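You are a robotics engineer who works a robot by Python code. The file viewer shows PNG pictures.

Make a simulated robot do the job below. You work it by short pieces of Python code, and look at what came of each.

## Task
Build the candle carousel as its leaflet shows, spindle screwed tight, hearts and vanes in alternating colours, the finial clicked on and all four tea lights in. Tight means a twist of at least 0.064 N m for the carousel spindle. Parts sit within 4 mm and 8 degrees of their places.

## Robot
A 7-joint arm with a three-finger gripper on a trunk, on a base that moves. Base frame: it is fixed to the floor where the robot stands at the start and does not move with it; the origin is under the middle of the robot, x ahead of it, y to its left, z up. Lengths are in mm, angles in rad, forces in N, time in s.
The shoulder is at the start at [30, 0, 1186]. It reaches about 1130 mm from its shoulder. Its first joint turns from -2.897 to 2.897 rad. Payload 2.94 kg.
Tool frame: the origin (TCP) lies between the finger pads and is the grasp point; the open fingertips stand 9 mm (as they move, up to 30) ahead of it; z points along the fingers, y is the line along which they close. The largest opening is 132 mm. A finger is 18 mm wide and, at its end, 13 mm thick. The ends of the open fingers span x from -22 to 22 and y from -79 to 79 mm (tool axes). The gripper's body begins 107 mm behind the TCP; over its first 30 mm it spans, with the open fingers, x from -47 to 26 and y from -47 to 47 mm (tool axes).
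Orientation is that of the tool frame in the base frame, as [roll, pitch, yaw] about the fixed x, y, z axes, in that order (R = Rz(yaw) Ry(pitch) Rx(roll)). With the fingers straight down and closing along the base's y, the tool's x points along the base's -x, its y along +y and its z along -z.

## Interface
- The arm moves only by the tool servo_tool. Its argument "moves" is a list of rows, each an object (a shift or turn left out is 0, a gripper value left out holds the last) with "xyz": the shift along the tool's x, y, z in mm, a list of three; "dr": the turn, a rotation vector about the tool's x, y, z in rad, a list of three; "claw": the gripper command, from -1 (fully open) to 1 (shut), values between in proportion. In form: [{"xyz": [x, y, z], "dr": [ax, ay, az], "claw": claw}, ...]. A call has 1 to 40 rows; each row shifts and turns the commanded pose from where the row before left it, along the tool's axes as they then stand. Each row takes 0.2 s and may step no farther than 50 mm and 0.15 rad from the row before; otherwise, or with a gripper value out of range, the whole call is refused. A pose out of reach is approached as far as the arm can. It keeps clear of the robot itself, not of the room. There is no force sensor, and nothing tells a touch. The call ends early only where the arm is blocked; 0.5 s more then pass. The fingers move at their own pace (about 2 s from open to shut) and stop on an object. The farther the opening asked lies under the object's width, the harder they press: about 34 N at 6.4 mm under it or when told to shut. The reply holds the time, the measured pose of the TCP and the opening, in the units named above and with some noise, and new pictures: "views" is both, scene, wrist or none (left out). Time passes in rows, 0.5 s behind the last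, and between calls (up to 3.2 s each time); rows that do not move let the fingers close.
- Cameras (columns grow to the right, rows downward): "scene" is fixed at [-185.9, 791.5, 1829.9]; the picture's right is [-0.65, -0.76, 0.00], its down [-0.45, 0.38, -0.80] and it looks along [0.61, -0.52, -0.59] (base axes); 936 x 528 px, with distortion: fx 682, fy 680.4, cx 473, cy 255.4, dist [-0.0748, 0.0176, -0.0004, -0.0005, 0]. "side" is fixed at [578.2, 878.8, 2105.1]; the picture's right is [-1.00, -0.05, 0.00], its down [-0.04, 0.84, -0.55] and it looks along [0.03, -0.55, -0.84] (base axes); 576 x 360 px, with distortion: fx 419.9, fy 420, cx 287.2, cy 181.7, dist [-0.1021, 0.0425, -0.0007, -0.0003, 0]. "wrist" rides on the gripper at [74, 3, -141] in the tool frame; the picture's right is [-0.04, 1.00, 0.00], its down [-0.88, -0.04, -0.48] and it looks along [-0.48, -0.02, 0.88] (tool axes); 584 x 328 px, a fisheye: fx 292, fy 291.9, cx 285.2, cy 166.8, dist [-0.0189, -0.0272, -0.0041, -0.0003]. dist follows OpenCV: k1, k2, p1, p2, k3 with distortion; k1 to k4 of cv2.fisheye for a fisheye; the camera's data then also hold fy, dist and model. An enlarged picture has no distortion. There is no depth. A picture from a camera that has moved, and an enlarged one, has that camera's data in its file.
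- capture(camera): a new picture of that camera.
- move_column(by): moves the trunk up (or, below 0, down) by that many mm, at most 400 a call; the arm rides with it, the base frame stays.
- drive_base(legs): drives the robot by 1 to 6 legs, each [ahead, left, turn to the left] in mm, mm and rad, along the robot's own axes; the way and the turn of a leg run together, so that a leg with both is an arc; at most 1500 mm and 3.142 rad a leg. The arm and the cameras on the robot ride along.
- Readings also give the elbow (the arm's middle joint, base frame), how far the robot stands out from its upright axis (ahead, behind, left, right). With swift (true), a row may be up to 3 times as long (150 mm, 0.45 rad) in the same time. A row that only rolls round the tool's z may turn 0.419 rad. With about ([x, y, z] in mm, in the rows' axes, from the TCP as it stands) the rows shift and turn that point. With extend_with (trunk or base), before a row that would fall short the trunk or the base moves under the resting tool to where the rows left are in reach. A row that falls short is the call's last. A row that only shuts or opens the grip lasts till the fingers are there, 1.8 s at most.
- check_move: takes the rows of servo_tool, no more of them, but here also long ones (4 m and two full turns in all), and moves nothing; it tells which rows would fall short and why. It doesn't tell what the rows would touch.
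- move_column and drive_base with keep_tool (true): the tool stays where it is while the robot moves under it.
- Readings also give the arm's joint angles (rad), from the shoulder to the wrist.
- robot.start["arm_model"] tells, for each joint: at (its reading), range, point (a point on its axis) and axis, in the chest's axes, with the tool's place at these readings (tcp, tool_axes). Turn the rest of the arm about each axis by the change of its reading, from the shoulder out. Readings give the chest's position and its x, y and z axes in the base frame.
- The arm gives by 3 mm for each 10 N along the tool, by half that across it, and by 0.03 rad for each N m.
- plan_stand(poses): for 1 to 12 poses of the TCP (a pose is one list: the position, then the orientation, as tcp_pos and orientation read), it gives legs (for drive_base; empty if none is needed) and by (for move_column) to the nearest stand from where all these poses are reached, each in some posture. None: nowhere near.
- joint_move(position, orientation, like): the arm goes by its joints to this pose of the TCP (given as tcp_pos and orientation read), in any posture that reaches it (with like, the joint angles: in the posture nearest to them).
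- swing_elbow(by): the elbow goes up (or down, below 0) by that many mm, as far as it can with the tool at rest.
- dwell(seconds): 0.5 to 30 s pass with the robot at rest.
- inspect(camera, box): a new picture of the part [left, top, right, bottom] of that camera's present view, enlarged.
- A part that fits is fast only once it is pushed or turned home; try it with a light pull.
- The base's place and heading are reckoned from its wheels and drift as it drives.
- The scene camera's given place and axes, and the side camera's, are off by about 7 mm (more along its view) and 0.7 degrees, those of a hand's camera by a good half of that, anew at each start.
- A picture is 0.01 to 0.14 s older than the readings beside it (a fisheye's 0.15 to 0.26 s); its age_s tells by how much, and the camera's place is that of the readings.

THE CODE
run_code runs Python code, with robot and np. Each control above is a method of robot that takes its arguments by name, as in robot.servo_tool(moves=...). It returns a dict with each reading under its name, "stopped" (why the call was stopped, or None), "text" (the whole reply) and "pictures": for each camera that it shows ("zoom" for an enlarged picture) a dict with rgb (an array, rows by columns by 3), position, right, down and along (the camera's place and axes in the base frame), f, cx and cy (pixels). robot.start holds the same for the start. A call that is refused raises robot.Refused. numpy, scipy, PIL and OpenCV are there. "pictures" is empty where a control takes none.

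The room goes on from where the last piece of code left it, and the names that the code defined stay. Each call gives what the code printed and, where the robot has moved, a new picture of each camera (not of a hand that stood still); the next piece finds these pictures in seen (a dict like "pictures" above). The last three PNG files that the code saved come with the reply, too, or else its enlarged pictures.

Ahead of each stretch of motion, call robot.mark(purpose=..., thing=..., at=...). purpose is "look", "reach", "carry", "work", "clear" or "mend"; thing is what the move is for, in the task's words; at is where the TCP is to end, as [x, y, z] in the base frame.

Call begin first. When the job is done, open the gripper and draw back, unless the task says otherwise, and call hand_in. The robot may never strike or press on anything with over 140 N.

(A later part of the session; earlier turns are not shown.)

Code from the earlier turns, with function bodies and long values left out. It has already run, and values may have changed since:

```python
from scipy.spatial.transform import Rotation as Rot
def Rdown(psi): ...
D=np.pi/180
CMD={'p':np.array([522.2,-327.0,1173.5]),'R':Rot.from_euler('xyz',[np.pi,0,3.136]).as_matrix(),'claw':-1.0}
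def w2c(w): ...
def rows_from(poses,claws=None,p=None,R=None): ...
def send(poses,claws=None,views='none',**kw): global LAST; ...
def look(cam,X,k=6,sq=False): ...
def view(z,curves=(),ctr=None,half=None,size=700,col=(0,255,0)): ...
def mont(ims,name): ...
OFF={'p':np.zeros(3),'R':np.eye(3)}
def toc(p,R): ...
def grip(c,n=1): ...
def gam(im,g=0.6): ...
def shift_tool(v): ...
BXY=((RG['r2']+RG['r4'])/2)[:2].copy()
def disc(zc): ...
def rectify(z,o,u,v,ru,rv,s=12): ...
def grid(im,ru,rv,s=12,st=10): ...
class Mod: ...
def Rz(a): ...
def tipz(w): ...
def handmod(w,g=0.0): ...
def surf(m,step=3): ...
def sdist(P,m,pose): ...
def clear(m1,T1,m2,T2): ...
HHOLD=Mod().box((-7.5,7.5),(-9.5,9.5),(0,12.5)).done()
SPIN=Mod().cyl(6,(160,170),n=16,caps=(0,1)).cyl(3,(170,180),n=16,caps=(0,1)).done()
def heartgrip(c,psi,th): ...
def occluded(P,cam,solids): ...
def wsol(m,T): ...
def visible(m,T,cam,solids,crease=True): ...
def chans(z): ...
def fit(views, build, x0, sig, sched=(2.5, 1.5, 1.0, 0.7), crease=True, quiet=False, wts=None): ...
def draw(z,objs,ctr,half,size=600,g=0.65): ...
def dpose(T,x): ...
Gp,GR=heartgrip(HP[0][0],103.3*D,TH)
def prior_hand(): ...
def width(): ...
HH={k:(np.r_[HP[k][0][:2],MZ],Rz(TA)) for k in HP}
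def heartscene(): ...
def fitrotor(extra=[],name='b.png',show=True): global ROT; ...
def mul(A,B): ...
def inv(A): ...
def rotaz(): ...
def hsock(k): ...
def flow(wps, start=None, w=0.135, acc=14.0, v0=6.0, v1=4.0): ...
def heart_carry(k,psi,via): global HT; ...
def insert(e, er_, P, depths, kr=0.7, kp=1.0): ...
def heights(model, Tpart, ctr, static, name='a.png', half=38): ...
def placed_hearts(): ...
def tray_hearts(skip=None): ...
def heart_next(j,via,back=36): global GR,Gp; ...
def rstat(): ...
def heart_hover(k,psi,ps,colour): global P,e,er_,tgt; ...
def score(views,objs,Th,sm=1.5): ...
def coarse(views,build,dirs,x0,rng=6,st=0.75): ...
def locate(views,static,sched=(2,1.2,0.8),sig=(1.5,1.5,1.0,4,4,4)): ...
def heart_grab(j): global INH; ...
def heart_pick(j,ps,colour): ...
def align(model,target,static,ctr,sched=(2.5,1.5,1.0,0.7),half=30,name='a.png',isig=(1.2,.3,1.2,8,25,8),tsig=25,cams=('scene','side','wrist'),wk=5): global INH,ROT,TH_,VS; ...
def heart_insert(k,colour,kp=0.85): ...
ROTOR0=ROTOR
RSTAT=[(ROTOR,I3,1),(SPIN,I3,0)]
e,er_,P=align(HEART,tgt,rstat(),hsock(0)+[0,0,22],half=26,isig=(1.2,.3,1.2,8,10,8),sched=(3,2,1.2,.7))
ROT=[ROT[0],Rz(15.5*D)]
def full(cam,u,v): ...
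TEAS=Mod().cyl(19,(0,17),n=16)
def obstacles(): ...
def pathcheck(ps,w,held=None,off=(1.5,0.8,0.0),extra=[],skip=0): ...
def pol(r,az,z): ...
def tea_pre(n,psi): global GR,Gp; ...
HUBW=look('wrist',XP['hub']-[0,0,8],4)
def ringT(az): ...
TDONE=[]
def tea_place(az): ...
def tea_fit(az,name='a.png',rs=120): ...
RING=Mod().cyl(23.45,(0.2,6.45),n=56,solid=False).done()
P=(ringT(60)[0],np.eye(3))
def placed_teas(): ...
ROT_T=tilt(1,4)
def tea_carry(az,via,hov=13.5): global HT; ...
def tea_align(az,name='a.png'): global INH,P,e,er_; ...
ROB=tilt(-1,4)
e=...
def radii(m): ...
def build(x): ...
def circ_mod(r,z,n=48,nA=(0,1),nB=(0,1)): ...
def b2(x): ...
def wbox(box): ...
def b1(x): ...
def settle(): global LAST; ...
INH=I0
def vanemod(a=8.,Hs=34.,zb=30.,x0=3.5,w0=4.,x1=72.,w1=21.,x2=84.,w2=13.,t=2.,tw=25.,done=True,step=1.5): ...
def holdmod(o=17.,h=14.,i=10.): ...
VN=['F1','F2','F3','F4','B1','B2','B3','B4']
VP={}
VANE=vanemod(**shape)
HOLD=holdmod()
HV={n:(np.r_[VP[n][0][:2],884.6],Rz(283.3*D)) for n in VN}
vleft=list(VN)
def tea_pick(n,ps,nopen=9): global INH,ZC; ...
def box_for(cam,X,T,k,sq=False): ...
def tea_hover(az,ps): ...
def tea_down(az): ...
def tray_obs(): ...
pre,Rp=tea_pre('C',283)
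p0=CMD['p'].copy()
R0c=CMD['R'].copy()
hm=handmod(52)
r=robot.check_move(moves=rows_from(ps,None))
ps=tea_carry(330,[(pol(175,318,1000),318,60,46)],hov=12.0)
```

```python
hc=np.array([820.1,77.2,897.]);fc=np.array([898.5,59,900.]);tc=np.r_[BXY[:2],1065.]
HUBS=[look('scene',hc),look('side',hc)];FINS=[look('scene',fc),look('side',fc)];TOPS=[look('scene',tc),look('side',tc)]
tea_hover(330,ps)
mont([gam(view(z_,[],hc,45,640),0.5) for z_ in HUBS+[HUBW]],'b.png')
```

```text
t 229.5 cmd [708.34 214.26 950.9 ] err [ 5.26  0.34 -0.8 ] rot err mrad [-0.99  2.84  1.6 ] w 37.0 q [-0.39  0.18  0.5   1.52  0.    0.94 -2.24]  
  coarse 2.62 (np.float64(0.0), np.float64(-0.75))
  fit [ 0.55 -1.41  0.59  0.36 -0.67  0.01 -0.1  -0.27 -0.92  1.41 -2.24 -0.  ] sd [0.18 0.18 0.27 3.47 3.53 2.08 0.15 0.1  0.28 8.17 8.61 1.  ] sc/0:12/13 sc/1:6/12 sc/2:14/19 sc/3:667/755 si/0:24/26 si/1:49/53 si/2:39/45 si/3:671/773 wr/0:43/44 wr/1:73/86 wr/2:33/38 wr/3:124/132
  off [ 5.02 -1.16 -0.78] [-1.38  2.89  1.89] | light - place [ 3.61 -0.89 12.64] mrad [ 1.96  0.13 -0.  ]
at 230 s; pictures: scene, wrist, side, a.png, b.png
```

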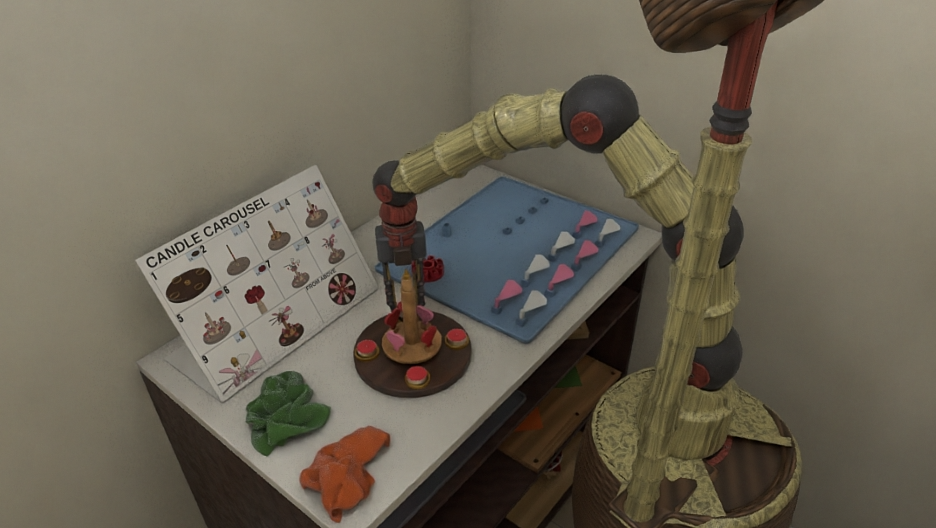

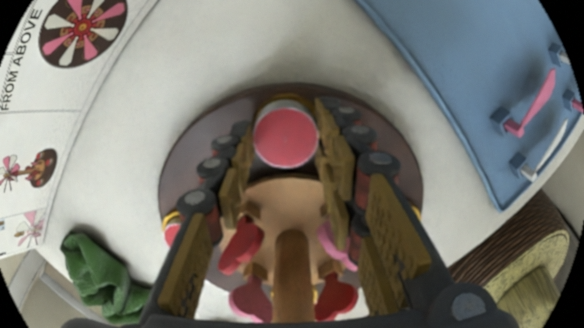

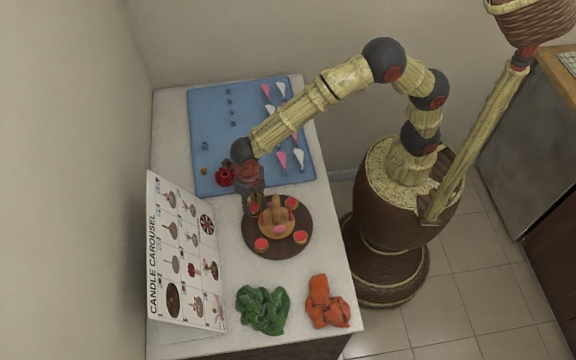

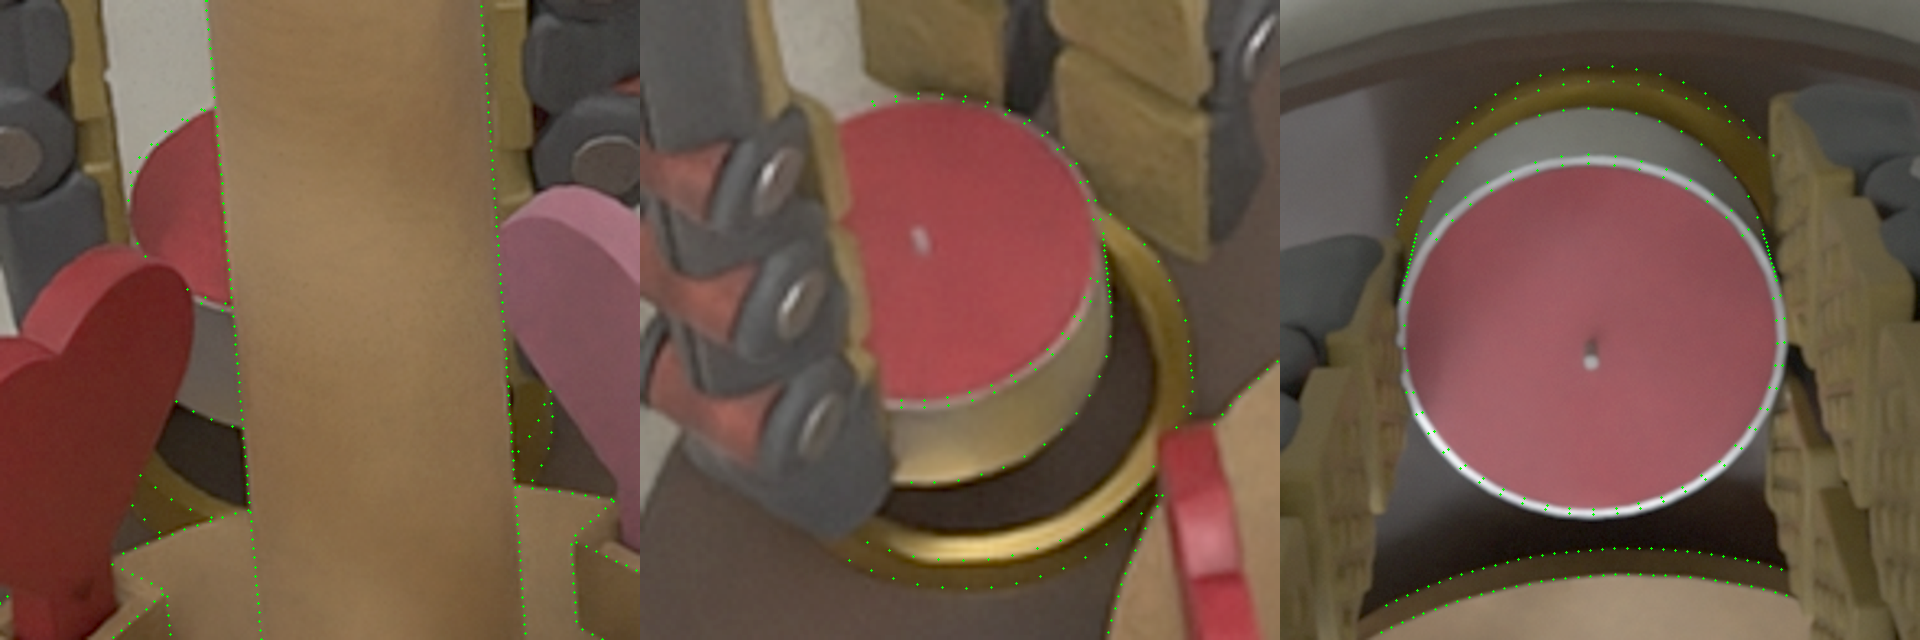

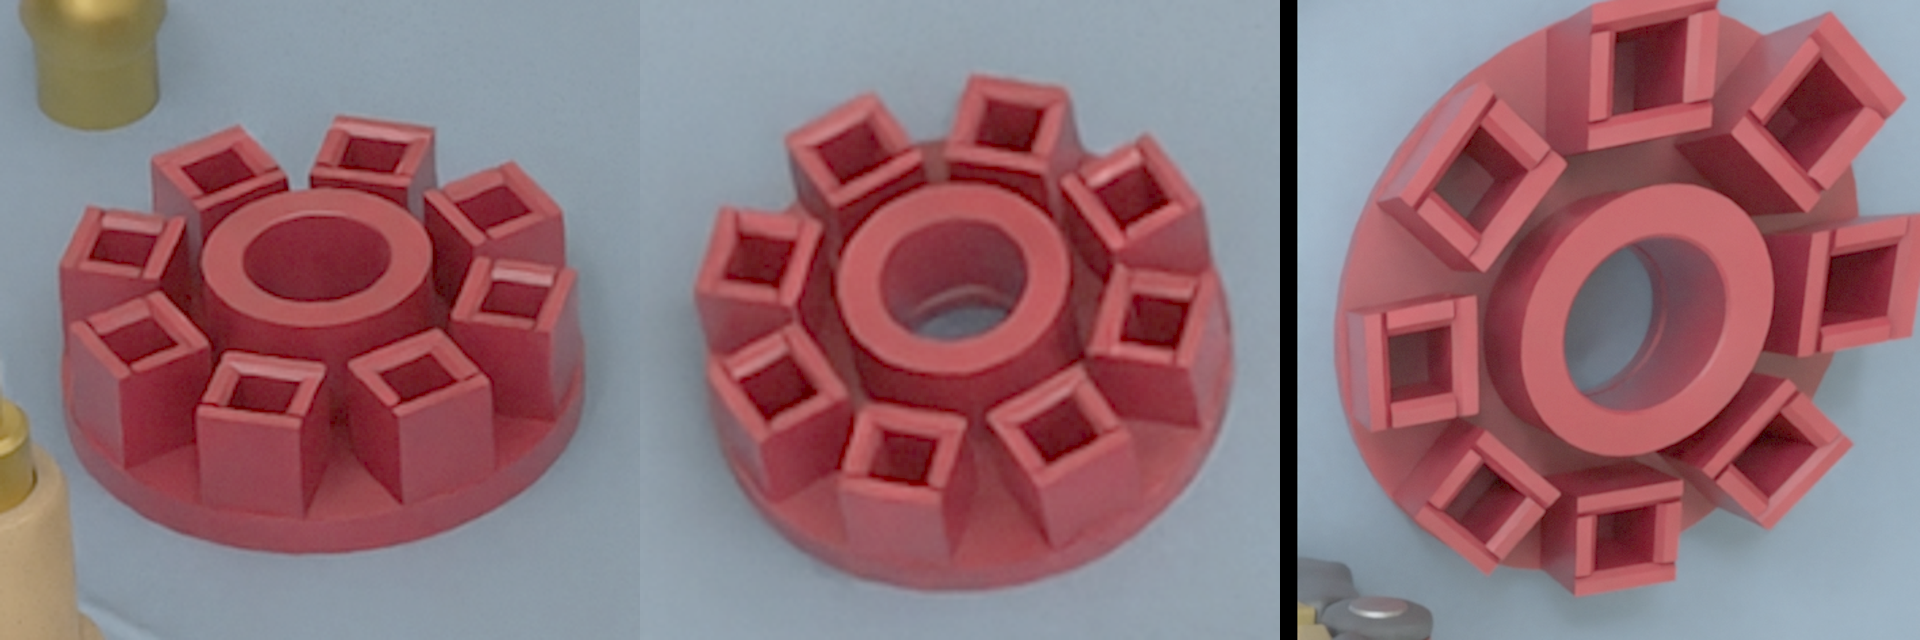

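```python
tea_down(330)
```

```text
t 230.9 cmd [705.09 215.06 946.26] err [ 4.51  1.24 -1.06] rot err mrad [-2.02  3.43  1.6 ] w 37.0 q [-0.39  0.17  0.5   1.53  0.    0.93 -2.24]  
  coarse 2.61 (np.float64(0.0), np.float64(-1.5))
  fit [ 0.02 -1.82  0.54 -0.03 -0.08 -0.48  0.08 -0.05 -0.01  2.72  3.53 -0.  ] sd [0.17 0.17 0.27 3.61 3.65 2.21 0.15 0.1  0.28 8.17 8.77 1.  ] sc/0:8/9 sc/1:11/18 sc/2:9/12 sc/3:671/755 si/0:15/26 si/1:45/53 si/2:35/39 si/3:673/773 wr/0:44/44 wr/1:72/86 wr/2:34/39 wr/3:100/117
  off [ 4.09 -1.09 -0.36] [-1.28  2.85  1.37] | light - place [-0.48 -0.02  8.44] mrad [ 2.66 -4.33  0.  ]
t 232.2 cmd [705.43 215.07 938.42] err [3.57 1.73 1.08] rot err mrad [-0.99  2.84  1.6 ] w 37.0 q [-0.39  0.18  0.51  1.53  0.    0.92 -2.23]  
  coarse 2.65 (np.float64(0.0), np.float64(-2.25))
  fit [  0.23  -1.94   0.31  -0.36  -0.6    0.08  -0.3    0.03  -0.14  -2.29 -13.05  -0.  ] sd [0.16 0.16 0.27 3.64 3.69 2.3  0.16 0.1  0.28 8.41 9.14 1.  ] sc/0:7/8 sc/1:13/18 sc/2:7/9 sc/3:668/755 si/0:23/26 si/1:36/53 si/2:29/34 si/3:666/773 wr/0:35/44 wr/1:77/86 wr/2:34/38 wr/3:108/116
  off [ 3.32 -0.42  0.85] [-1.55  3.01  1.92] | light - place [-1.19  0.78  1.94] mrad [ 6.91  8.28 -0.  ]
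at 233 s; pictures: scene, wrist, side, b.png, c.png
```

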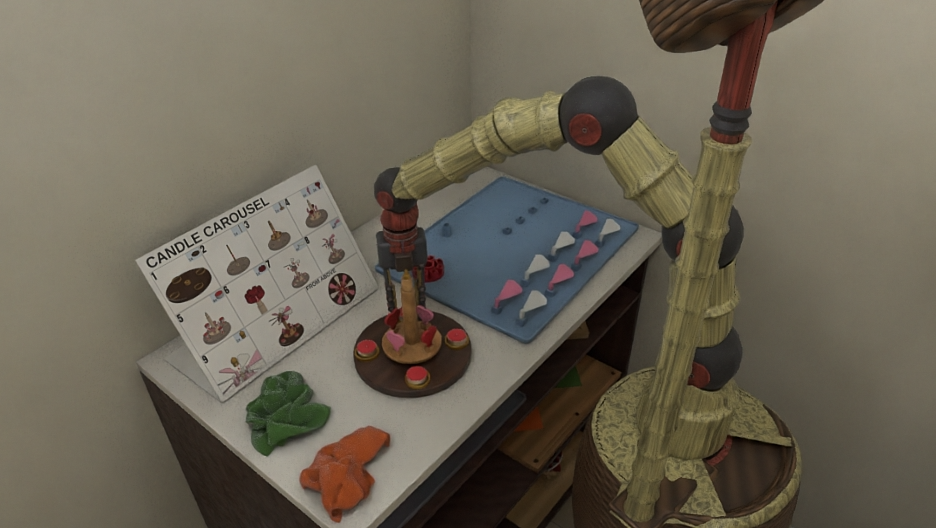

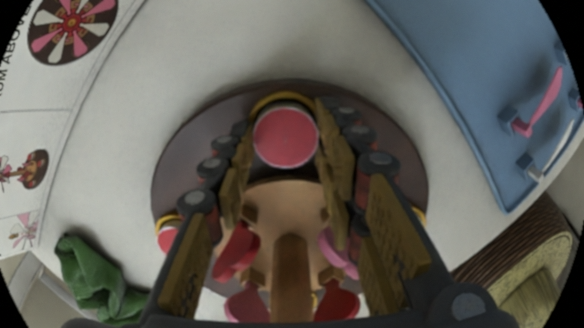

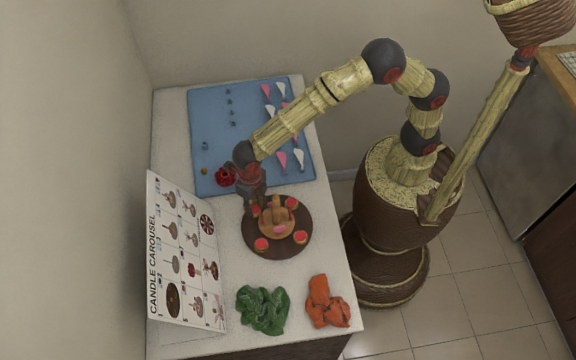

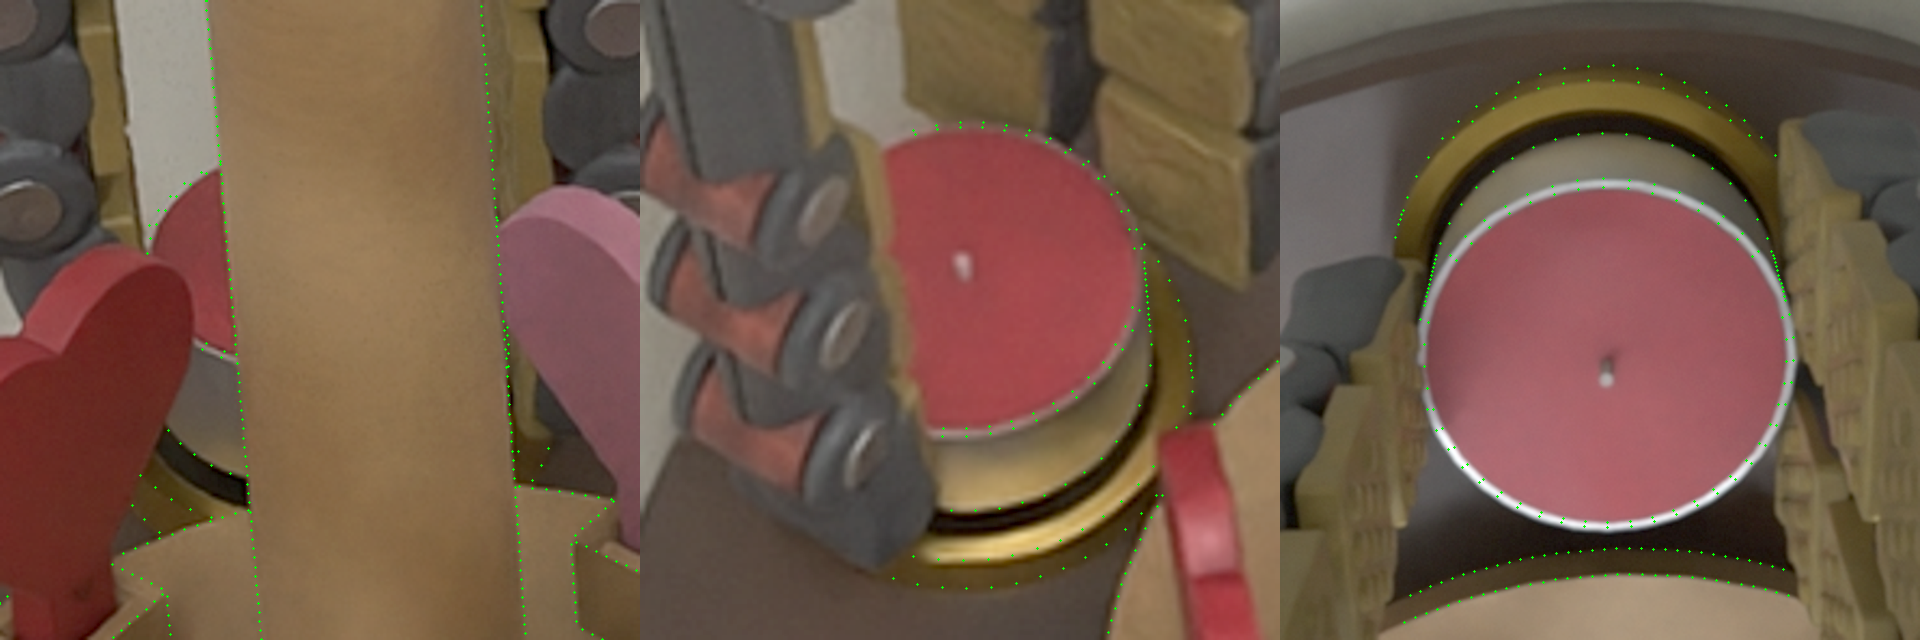

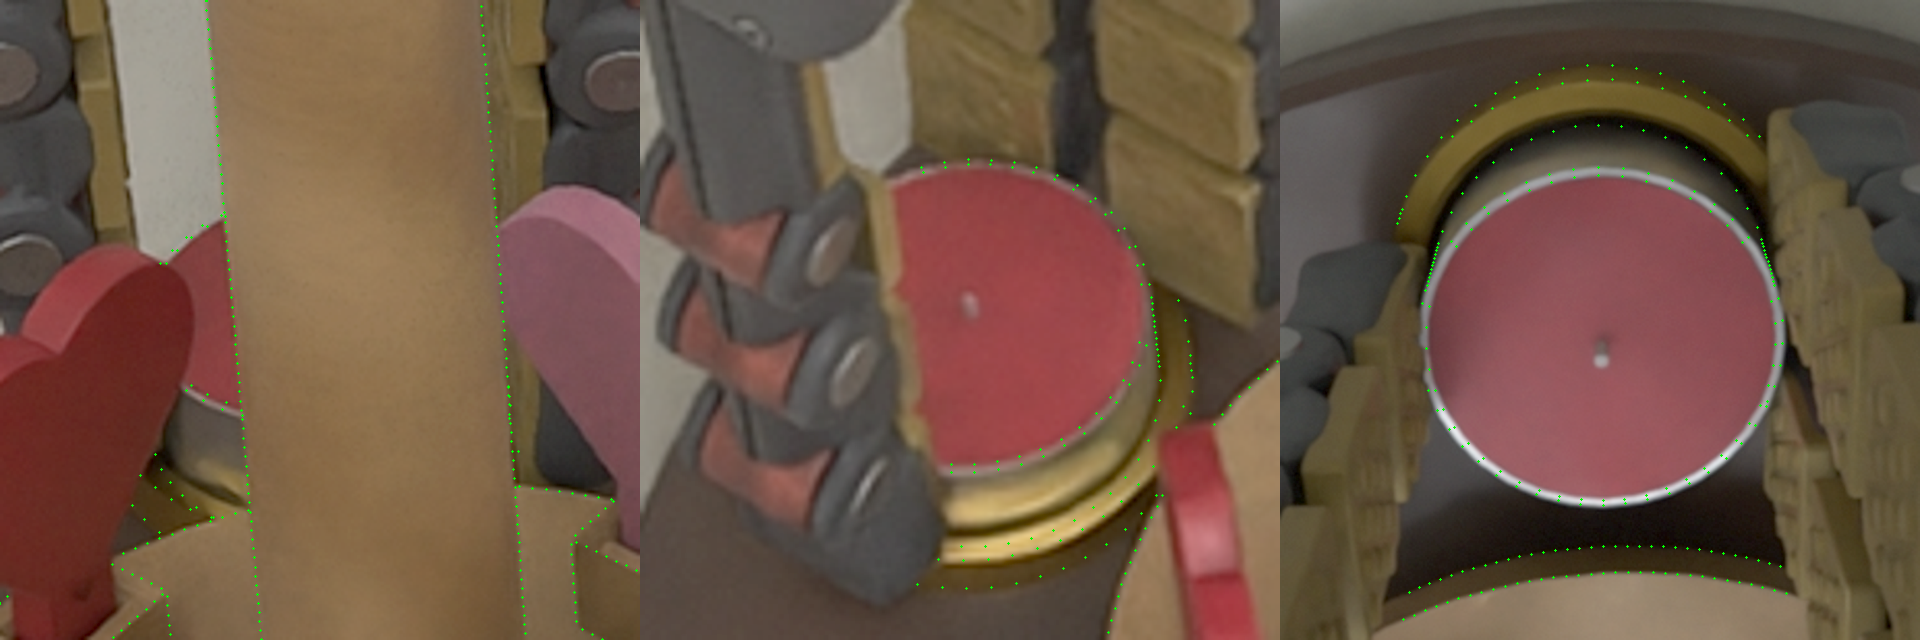

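```python
def hubmod(R=37.,hd=5.,rb=16.,ri=10.3,hb=24.,rs=26.5,so=15.,si=9.,hs=22.,step=1.5,inner=True):
    m=Mod();m.cyl(R,(0,hd),n=40);m.cyl(rb,(hd,hb),caps=(0,1))
    a=np.arange(32)*2*np.pi/32;m.prism(np.c_[ri*np.cos(a),ri*np.sin(a)],[0,0,0],[1,0,0],[0,1,0],0,hb,inward=True,caps=(0,1))
    for k in range(8):
        Rk=Rz(k*np.pi/4);m.box((rs-so/2,rs+so/2),(-so/2,so/2),(hd,hs),R=Rk,caps=(0,1))
        if inner: m.box((rs-si/2,rs+si/2),(-si/2,si/2),(hd,hs-0.5),R=Rk,caps=(0,1),inward=True)
    return m.done(step)
HUB=hubmod()
best=None
for y in np.arange(0,45,1.5):
    T=(np.array([820.1,77.2,884.6]),Rz(y*D))
    for z in HUBS: z.pop('vis',None)
    s=score(HUBS,[(HUB,T,1)],None)
    if best is None or s>best[0]: best=(s,y)
print(best)
HP=(np.array([820.1,77.2,884.6]),Rz(best[1]*D))
x=fit(HUBS,lambda x:([(HUB,dpose(HP,x),1)],None),np.zeros(6),[2,2,.3,1,1,50]);HP=dpose(HP,x)
mont([draw(z_,[(HUB,HP,1)],hc,45,640,0.5) for z_ in HUBS+[HUBW]],'b.png')
```

```text
(np.float64(4.296064059969026), np.float64(37.5))
  fit [ 0.49 -0.13 -0.23  0.18  0.17 -9.36] sd [0.08 0.09 0.1  0.96 0.96 2.02] sc/0:448/653 si/0:506/697
at 233 s; pictures: b.png
```

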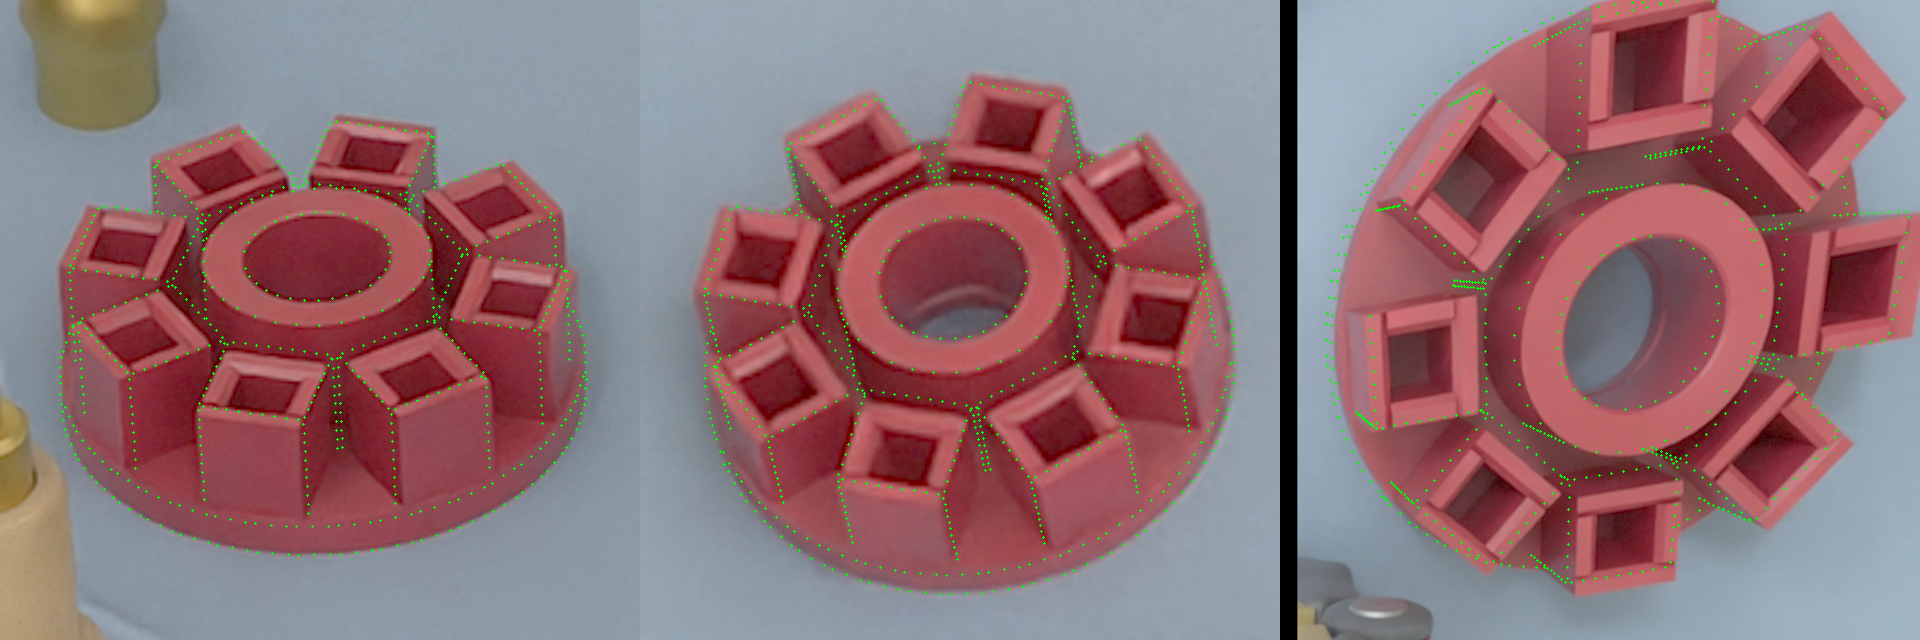

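```python
def done_n(m,step,counts=None):
    P=[];Dd=[];A=[];B=[];cs=[]
    for i,(p0,p1,a,b) in enumerate(m.E):
        L=np.linalg.norm(p1-p0);n=counts[i] if counts else max(1,int(round((L-1)/step)));cs.append(n);mm=min(0.7/L,0.5)
        t=np.linspace(mm,1-mm,n) if n>1 else np.array([0.5])
        P.append(p0+(p1-p0)*t[:,None]);Dd.append(np.tile((p1-p0)/L,(n,1)));A.append(np.tile(a,(n,1)));B.append(np.tile(b,(n,1)))
    m.P,m.D,m.A,m.B=[np.vstack(x) for x in (P,Dd,A,B)];m.counts=cs;return m
def hubmod(R=36.5,hd=5.,rb=16.,ri=10.3,hb=24.,rs=28.,sr=13.5,st=14.,ir=8.6,it=8.6,hs=23.,ch=1.2,step=1.6,counts=None):
    m=Mod();m.cyl(R,(0,hd),n=40);m.cyl(rb,(hd,hb),caps=(0,1))
    a=np.arange(32)*2*np.pi/32;m.prism(np.c_[ri*np.cos(a),ri*np.sin(a)],[0,0,0],[1,0,0],[0,1,0],0,hb+0.01,inward=True,caps=(0,1))
    for k in range(8):
        Rk=Rz(k*np.pi/4);m.box((rs-sr/2,rs+sr/2),(-st/2,st/2),(hd,hs),R=Rk,caps=(0,1),solid=False)
        m.box((rs-sr/2,rs+sr/2),(-st/2,st/2),(hd,hs-ch-0.05),R=Rk,edges=False)
        m.box((rs-ir/2,rs+ir/2),(-it/2,it/2),(hd,hs-ch),R=Rk,caps=(0,1),inward=True)
    return done_n(m,step,counts)
hp0=dict(R=36.5,hd=5.,rb=16.,ri=10.3,hb=24.,rs=28.,sr=13.5,st=14.,ir=8.6,it=8.6,hs=23.,ch=1.2);cn=hubmod(**hp0).counts;hk=list(hp0)
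TW0=HUBW['T'];_c={}
def bh(x):
    key=tuple(np.round(x[:12],9))
    if key not in _c: _c[key]=hubmod(**{k:hp0[k]+x[i] for i,k in enumerate(hk)},counts=cn)
    return [(_c[key],dpose(HP,np.r_[x[12:15],0,0,x[15]]),1)],dpose(TW0,x[16:22])
x=fit(HUBS+[HUBW],bh,np.zeros(22),[1]*11+[.3]+[1,1,.3,20]+[2,2,2,5,5,5],(2,1.2,0.8,0.6))
hp={k:round(hp0[k]+x[i],2) for i,k in enumerate(hk)};print(hp)
objs,_=bh(x);HP=objs[0][1];HUB=hubmod(**hp);print(HP[0],np.degrees(np.arctan2(HP[1][1,0],HP[1][0,0])))
mont([draw(z_,objs,hc,45,640,0.5) for z_ in HUBS+[HUBW]],'b.png')
```

```text
fit [ 0.35  0.98  0.02  0.19 -0.11  0.41  1.06  0.52 -0.1  -0.12 -1.01 -0.19 -0.04  0.08  0.11  0.6  -0.73  0.43 -0.48 -0.14  0.22  0.09] sd [0.05 0.21 0.06 0.09 0.17 0.03 0.05 0.06 0.1  0.09 0.13 0.09 0.06 0.06 0.13 1.26 0.12 0.16 0.29 2.39 2.43 1.57] sc/0:780/815 si/0:794/857 wr/0:696/737
{'R': np.float64(36.85), 'hd': np.float64(5.98), 'rb': np.float64(16.02), 'ri': np.float64(10.49), 'hb': np.float64(23.89), 'rs': np.float64(28.41), 'sr': np.float64(14.56), 'st': np.float64(14.52), 'ir': np.float64(8.5), 'it': np.float64(8.48), 'hs': np.float64(21.99), 'ch': np.float64(1.01)}
[820.55  77.15 884.48] 36.99786866516063
at 233 s; pictures: b.png
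```

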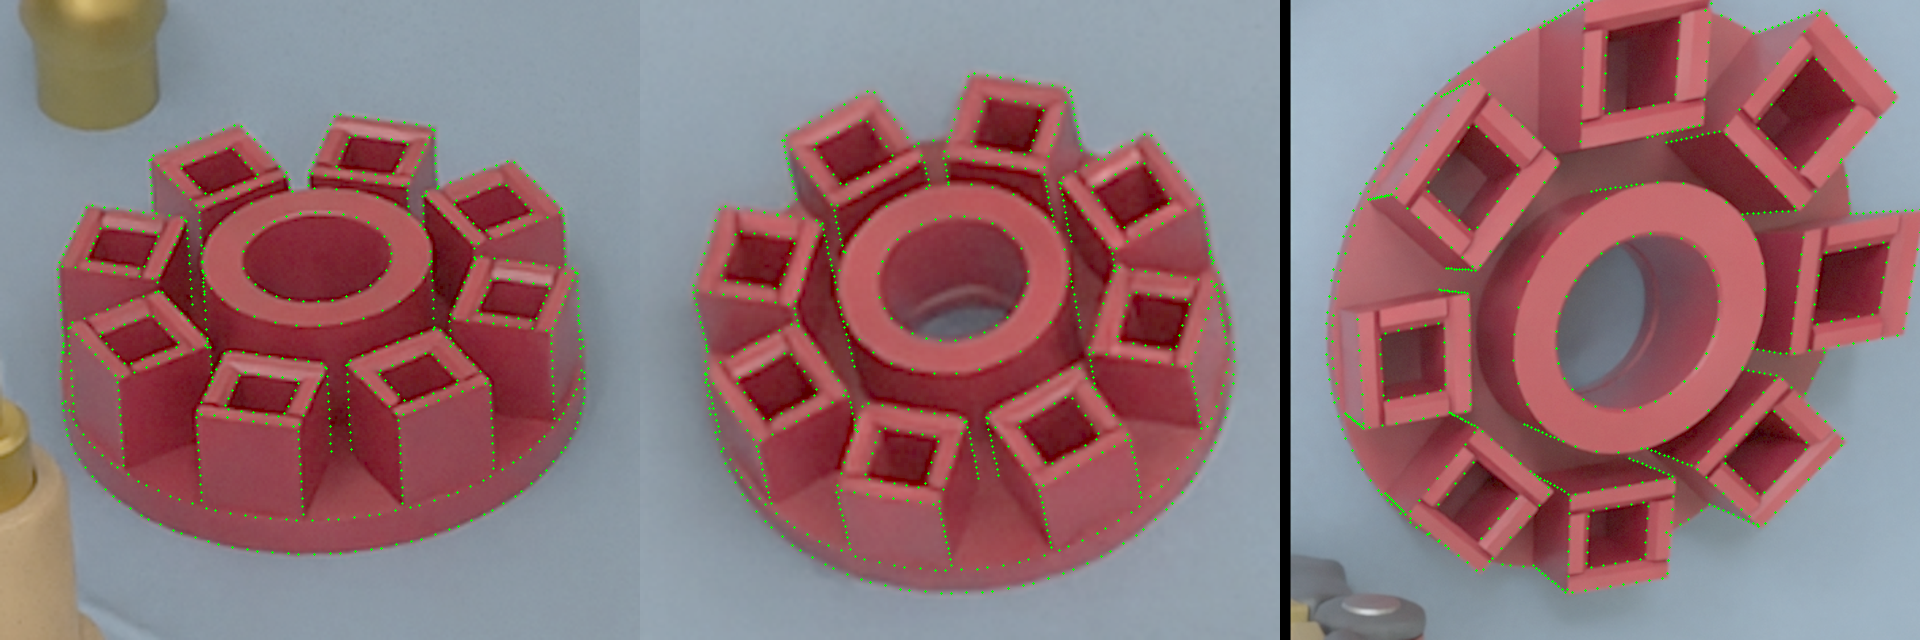

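```python
hp.update(rs=28.45,sr=14.5,st=14.5,ir=8.5,it=8.5,hs=22.,hd=6.,hb=23.95,ri=10.5);HUB=hubmod(**hp)
FIN0=Mod().cyl(10.5,(0,30),n=16).done();FP=(np.array([898.5,59.,884.6]),np.eye(3))
GR=Rdown(307*D);Gp=HP[0]+[0,0,8.5+tipz(71)]
pre,Rp=Gp-[3.5,-0.5,0]+[0,0,30],ROT_T.T@GR
p0=CMD['p']+[0,0,-1.0];R0c=CMD['R'].copy()
ps=flow([(p0+[3,-2,52],R0c,26,28),(pre+[0,0,32],Rp,25,40),(pre,Rp,0,16)],start=(p0,R0c))
ws=[48]*4+[90]*(len(ps)-4)
pathcheck(ps,ws,extra=placed_hearts()+placed_teas()+tray_obs()+[('hub',HUB,HP),('fin',FIN0,FP)],off=(3.5,-0.5,0))
print([np.round(p[0]) for p in ps]);print(clear(handmod(90),(Gp,GR),HUB,HP),clear(handmod(90),(Gp,GR),FIN0,FP),tipz(90),tipz(71))
mont([draw(z_,[(ROTOR0,ROT,1),(SPIN,ROT,1)],tc,35,800) for z_ in TOPS],'a.png')
```

```text
clearance {'rotor': (9.6, 0), 'spindle': (32.9, 0), 'heart3': (15.2, 0), 'heart0': (24.0, 0), 'hub': (19.9, 9)} rows 10
[array([706., 215., 950.]), array([709., 212., 975.]), array([722., 196., 988.]), array([741., 172., 987.]), array([766., 141., 986.]), array([790., 111., 984.]), array([806.,  91., 983.]), array([815.,  80., 976.]), array([817.,  78., 961.]), array([817.,  78., 950.])]
8.149839208481374 40.463513585392114 23.730525459888344 27.245598575759292
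at 233 s; pictures: a.png
```

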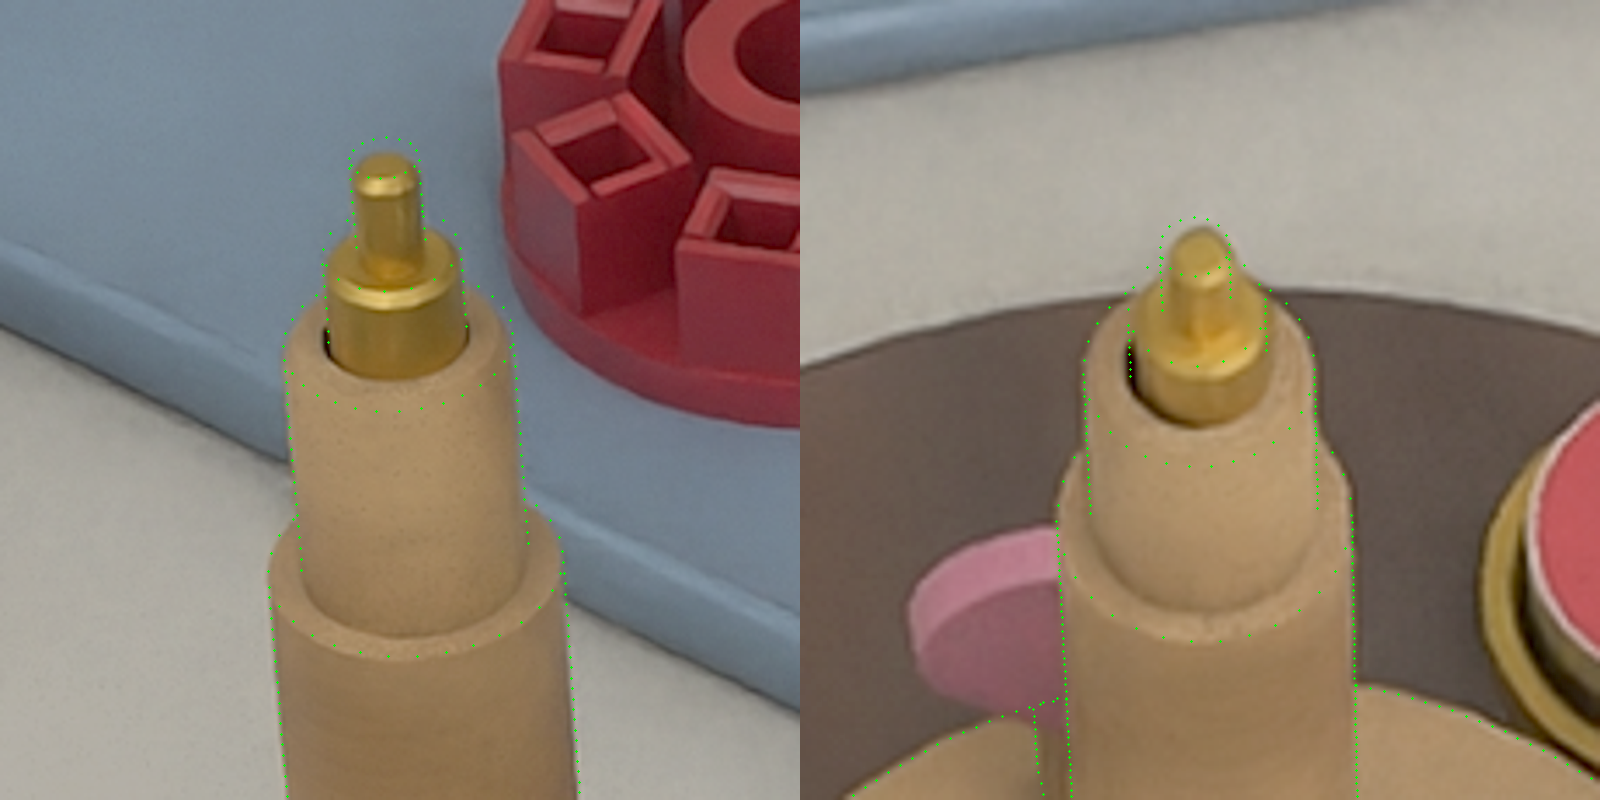

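```python
send([(p0,R0c)])
robot.mark(purpose='clear',thing='tea light',at=list(CMD['p']+[0,0,40]))
grip(w2c(48));TDONE.append(330)
robot.mark(purpose='reach',thing='hub',at=list(Gp))
send(ps,[None]*4+[w2c(90)]*(len(ps)-4));settle()
zc=look('wrist',HP[0]+[0,0,20],2.2);T,objs=locate([zc],[(HUB,HP,1)])
im=draw(zc,objs,HP[0]+[0,0,20],60,800,0.5)
p1,R1=toc(Gp,GR);p0=CMD['p'].copy();print('  step',p1-p0)
assert np.linalg.norm((p1-p0)[:2])<5 and abs(p1[2]-p0[2]+30)<4.5
ps=[(np.r_[p1[:2],p0[2]+(p1[2]-p0[2])*t],R1) for t in (0.2,0.5,0.8,1.0)]
send(ps+[ps[-1]],[None,None,None,None,w2c(64.5)])
INH=mul(inv((Gp,GR)),HP)
z1=look('scene',HP[0]+[0,0,20]);mont([im,gam(view(z1,[],HP[0]+[0,0,20],55,800))],'a.png')
```

```text
t 233.5 cmd [705.43 215.07 937.42] err [ 3.27  1.73 -1.42] rot err mrad [-2.52  2.56  1.59] w 37.0 q [-0.39  0.18  0.51  1.54  0.    0.91 -2.23]  
t 234.5 cmd [705.43 215.07 937.42] err [ 2.97  1.23 -1.32] rot err mrad [-1.52  4.29  2.6 ] w 47.8 q [-0.39  0.18  0.51  1.54  0.    0.92 -2.23]  
t 236.9 cmd [817.05  77.65 950.22] err [ 3.15  0.15 -0.82] rot err mrad [-4.57  3.04  8.01] w 90.2 q [-0.13  0.35  0.43  1.33 -0.01  1.02 -2.1 ]  
  coarse 4.82 (np.float64(-0.75), np.float64(-2.25))
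  fit [-0.46 -2.25  0.49  1.37  1.13 -0.39] sd [0.15 0.16 0.21 2.87 2.91 1.52] wr/0:619/684
  hand [818.84  75.26 950.27] off [ 1.78 -2.39  0.04] [-2.41  1.11  8.93]
  step [  1.72   1.89 -30.04]
t 240.2 cmd [818.77  79.54 920.18] err [4.93 1.96 0.62] rot err mrad [1.96 3.62 0.96] w 71.3 q [-0.13  0.38  0.45  1.32  0.01  0.98 -2.09]
at 240 s; pictures: scene, wrist, side, a.png
```

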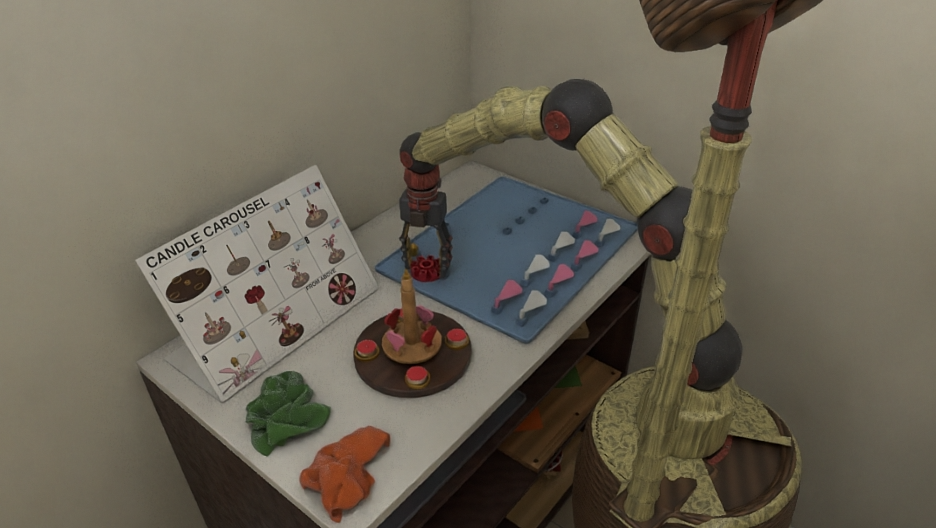

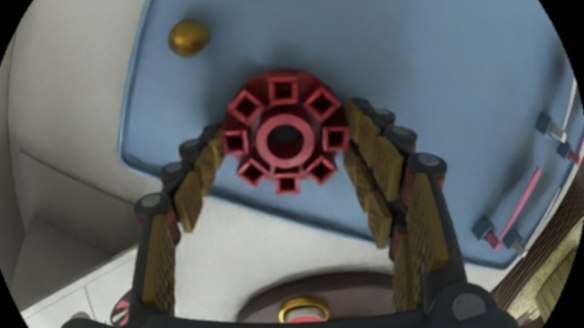

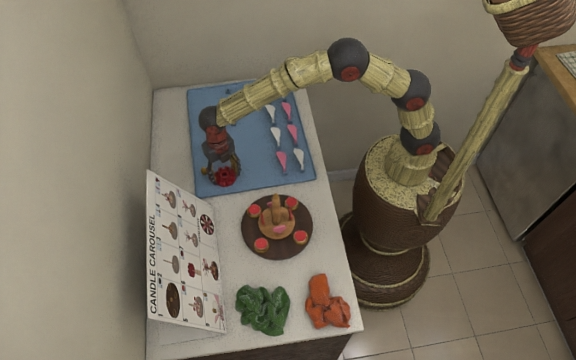

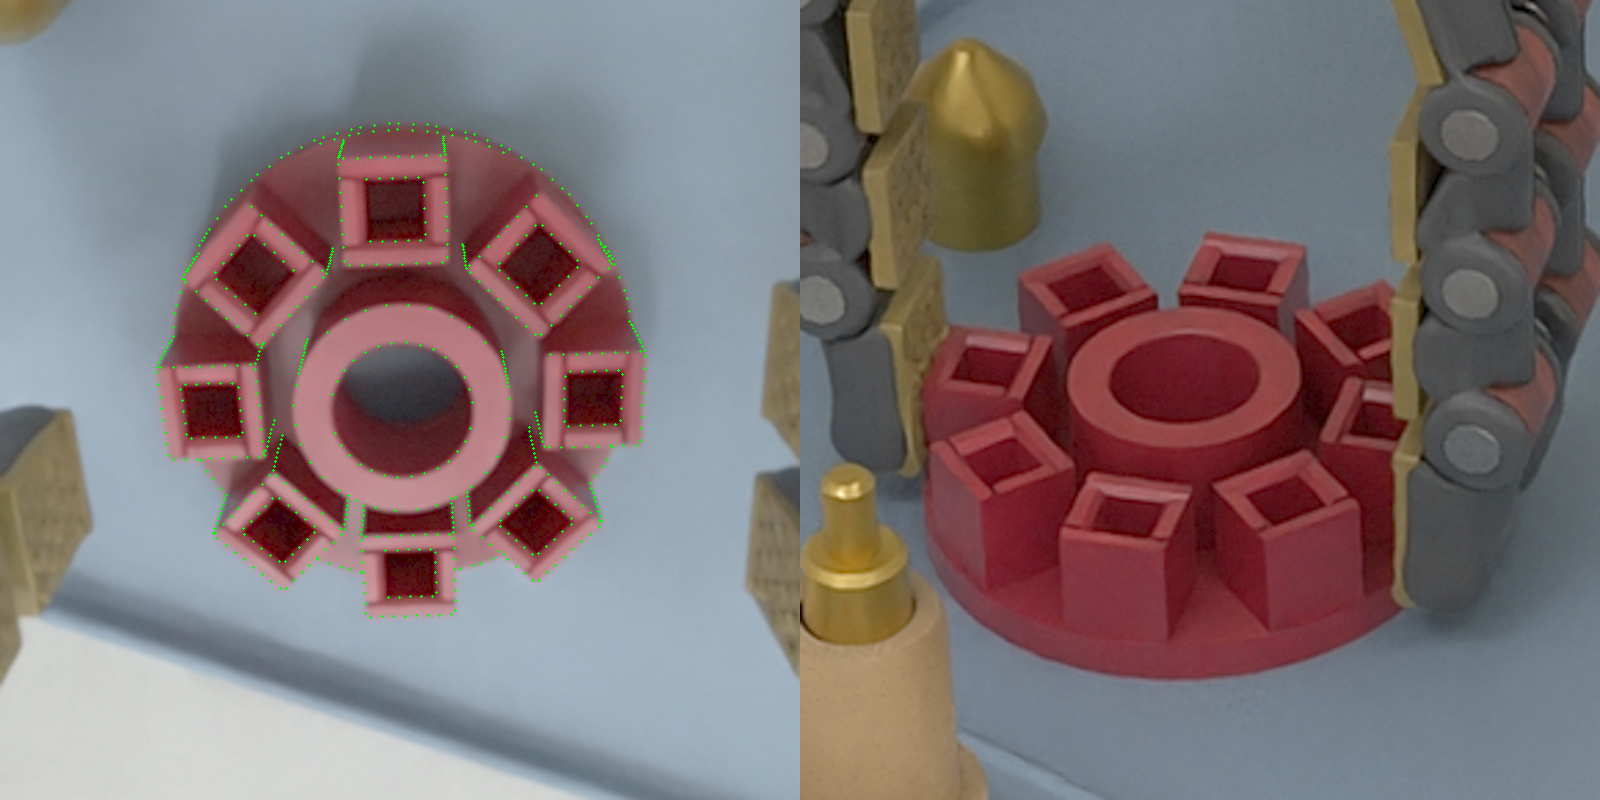

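```python
FINW2=look('wrist',FP[0]+[0,0,15],5)
print(radii(SPIN),ROT)
print([r_ for r_ in radii(ROTOR0) if r_[0]<14])
def spinmod(zs=1080.,zp=1090.,rp=3.,c=0.7):
    m=Mod();m.cyl(6,(1066,zs-0.5),caps=(0,1));m.cyl(rp,(zs,zp-c),caps=(0,0));m.cyl(rp-c,(zp-c,zp),caps=(0,1));return m
cs=done_n(spinmod(),0.8).counts
def bs(x): return [(done_n(spinmod(1080+x[2],1090+x[3],3+x[4]),0.8,cs),(np.r_[BXY[:2]+x[:2],0],np.eye(3)),1),(ROTOR0,ROT,0)],None
TOPS=[look('scene',tc),look('side',tc)]
x=fit(TOPS,bs,np.zeros(5),[1,1,1,1,.3],(1.2,0.8,0.5));SPX=BXY[:2]+x[:2];print(SPX)
im=[draw(z_,bs(x)[0],tc+[0,0,15],18,500) for z_ in TOPS]
cc=np.r_[BXY[:2],925.];vs=[look('scene',cc,3.2),look('side',cc,4)]
def br(x):
    Rr=(ROT[0]+np.r_[x[1:3],0],Rz(x[0]/1000)@ROT[1]);return [(ROTOR0,Rr,1)]+[(m,mul(Rr,Tm),1) for m,Tm,u in rstat()[len(RSTAT):]],None
x=fit(vs,br,np.zeros(3),[30,.5,.5],(2,1.2,.7));ROT=list(br(x)[0][0][1]);print('rotor',np.degrees(rotaz()),ROT[0])
mont(im+[gam(view(vs[0],[],cc,125,700))],'a.png')
```

```text
[(3.0, 170.0), (3.0, 180.0), (6.0, 160.0), (6.0, 170.0)] [array([634.13, 257.8 , 911.58]), array([[ 0.97, -0.26,  0.  ],
       [ 0.26,  0.97,  0.  ],
       [ 0.  ,  0.  ,  1.  ]])]
[(10.0, 135.0), (10.0, 160.0), (13.0, 6.0), (13.0, 135.0)]
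  fit [-0.    0.11  0.58  0.96 -0.06] sd [0.11 0.11 0.23 0.21 0.08] sc/0:84/97 si/0:84/95
[633.71 258.  ]
  fit [0.   0.21 0.07] sd [1.43 0.04 0.04] sc/0:822/918 sc/1:106/128 sc/2:105/121 sc/3:115/126 sc/4:114/128 si/0:732/828 si/1:70/80 si/2:38/43 si/3:112/116 si/4:78/80
rotor 15.173370276333673 [634.34 257.87 911.58]
at 240 s; pictures: a.png
```

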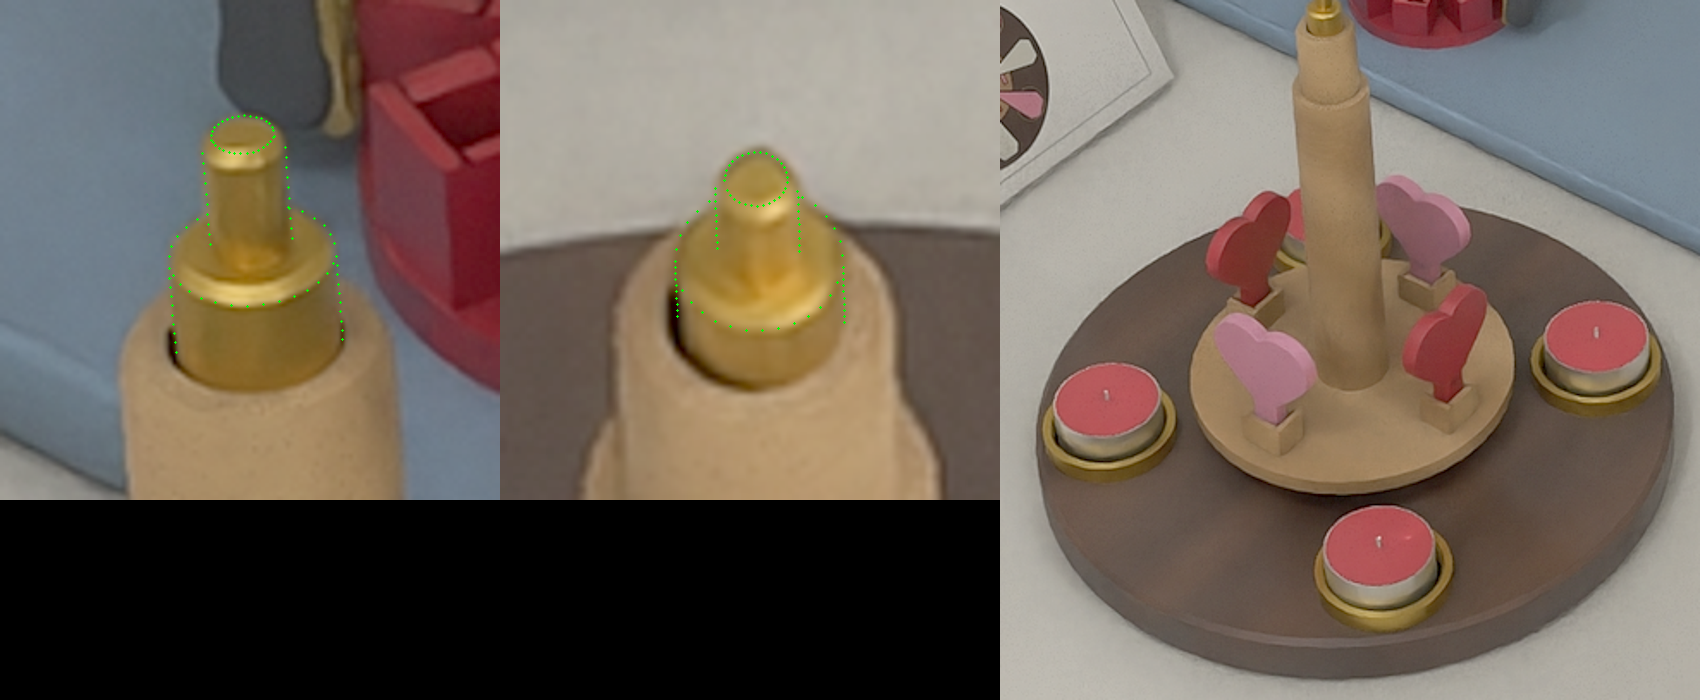

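```python
SPIN2=done_n(spinmod(1080.6,1091,2.97),0.8);SPT=(np.r_[SPX,0],np.eye(3))
def hubT(): return (ROT[0]+[0,0,135.0],ROT[1])
Tg=mul(hubT(),inv(INH));tg=Tg[0]-[3,-0.5,-0.3];Rt=ROB.T@Tg[1];p0=CMD['p'].copy();R0c=CMD['R'].copy()
print(np.degrees(np.arctan2(Rt[1,0],Rt[0,0])))
ps=flow([(p0+[0,0,45],R0c,25,26),(np.r_[pol(120,316,0)[:2],tg[2]+66],Rt,60,44),(tg+[0,0,66],Rt,14,30),(tg+[0,0,38],Rt,0,10)])
HUBC=Mod().cyl(37,(0,24),n=20).done()
pathcheck(ps,71.3,held=(HUBC,INH),extra=placed_hearts()+placed_teas()+[('fin',FIN0,FP)],off=(3,-.5,-.3),skip=4)
print([np.round(p[0]-tg) for p in ps[-7:]])
def hub_align(name='a.png',sched=(2.5,1.5,1,.6)):
    global e,er_,P,INH,ROT
    T0_=prior_hand();hm=handmod(width(),0.8);ctr=mul(T0_,INH)[0]+[0,0,8];vs=[look('scene',ctr),look('side',ctr),look('wrist',ctr,3)];I0=INH;R_=list(ROT)
    def build(x):
        T=dpose(T0_,x[:6]);Q=mul(T,dpose(I0,x[6:12]));Rr=(R_[0]+np.r_[x[13:16]],Rz(x[12]/1000)@R_[1])
        return [(HUB,Q,1),(SPIN2,SPT,1),(ROTOR0,Rr,1)]+[(RING,ringT(a),1) for a in TDONE]+[(TEAS,ringT(a),0) for a in TDONE]+[(m,T_,0) for _,m,T_ in placed_hearts()]+[(hm,T,0)],T
    x=coarse(vs[:2],build,np.eye(16)[:2],np.zeros(16),rng=4.5,st=1.5)
    x=fit(vs,build,x,[1.5,1.5,1.5,4,4,4,1.2,.4,1.2,10,25,15,10,.3,.3,.5],sched);objs,T=build(x);INH=dpose(I0,x[6:12])
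    OFF['p']=T[0]-CMD['p'];OFF['R']=T[1]@CMD['R'].T
    Rr=objs[2][1];print('  rotor up',round(x[15],2));ROT=[np.r_[Rr[0][:2],R_[0][2]],Rr[1]]
    P=objs[0][1];e=P[0]-hubT()[0];er_=Rot.from_matrix(P[1]@hubT()[1].T).as_rotvec()
    print('  off',OFF['p'],1000*Rot.from_matrix(OFF['R']).as_rotvec(),'| hub - place',e,'mrad',1000*er_,'rotor',np.degrees(rotaz()))
    mont([draw(z_,objs,ctr,48,640,0.55) for z_ in vs],name)
```

```text
-74.8245664886297
  clearance {'rotor': (25.4, 15), 'spindle': (20.7, 10), 'fin': (31.9, 0)} rows 16
[array([ 51., -48.,  66.]), array([ 30., -28.,  66.]), array([ 12., -12.,  66.]), array([ 4., -4., 64.]), array([ 0., -0., 56.]), array([ 0.,  0., 46.]), array([ 0.,  0., 38.])]
at 240 s; pictures: none, as the robot has not moved
```

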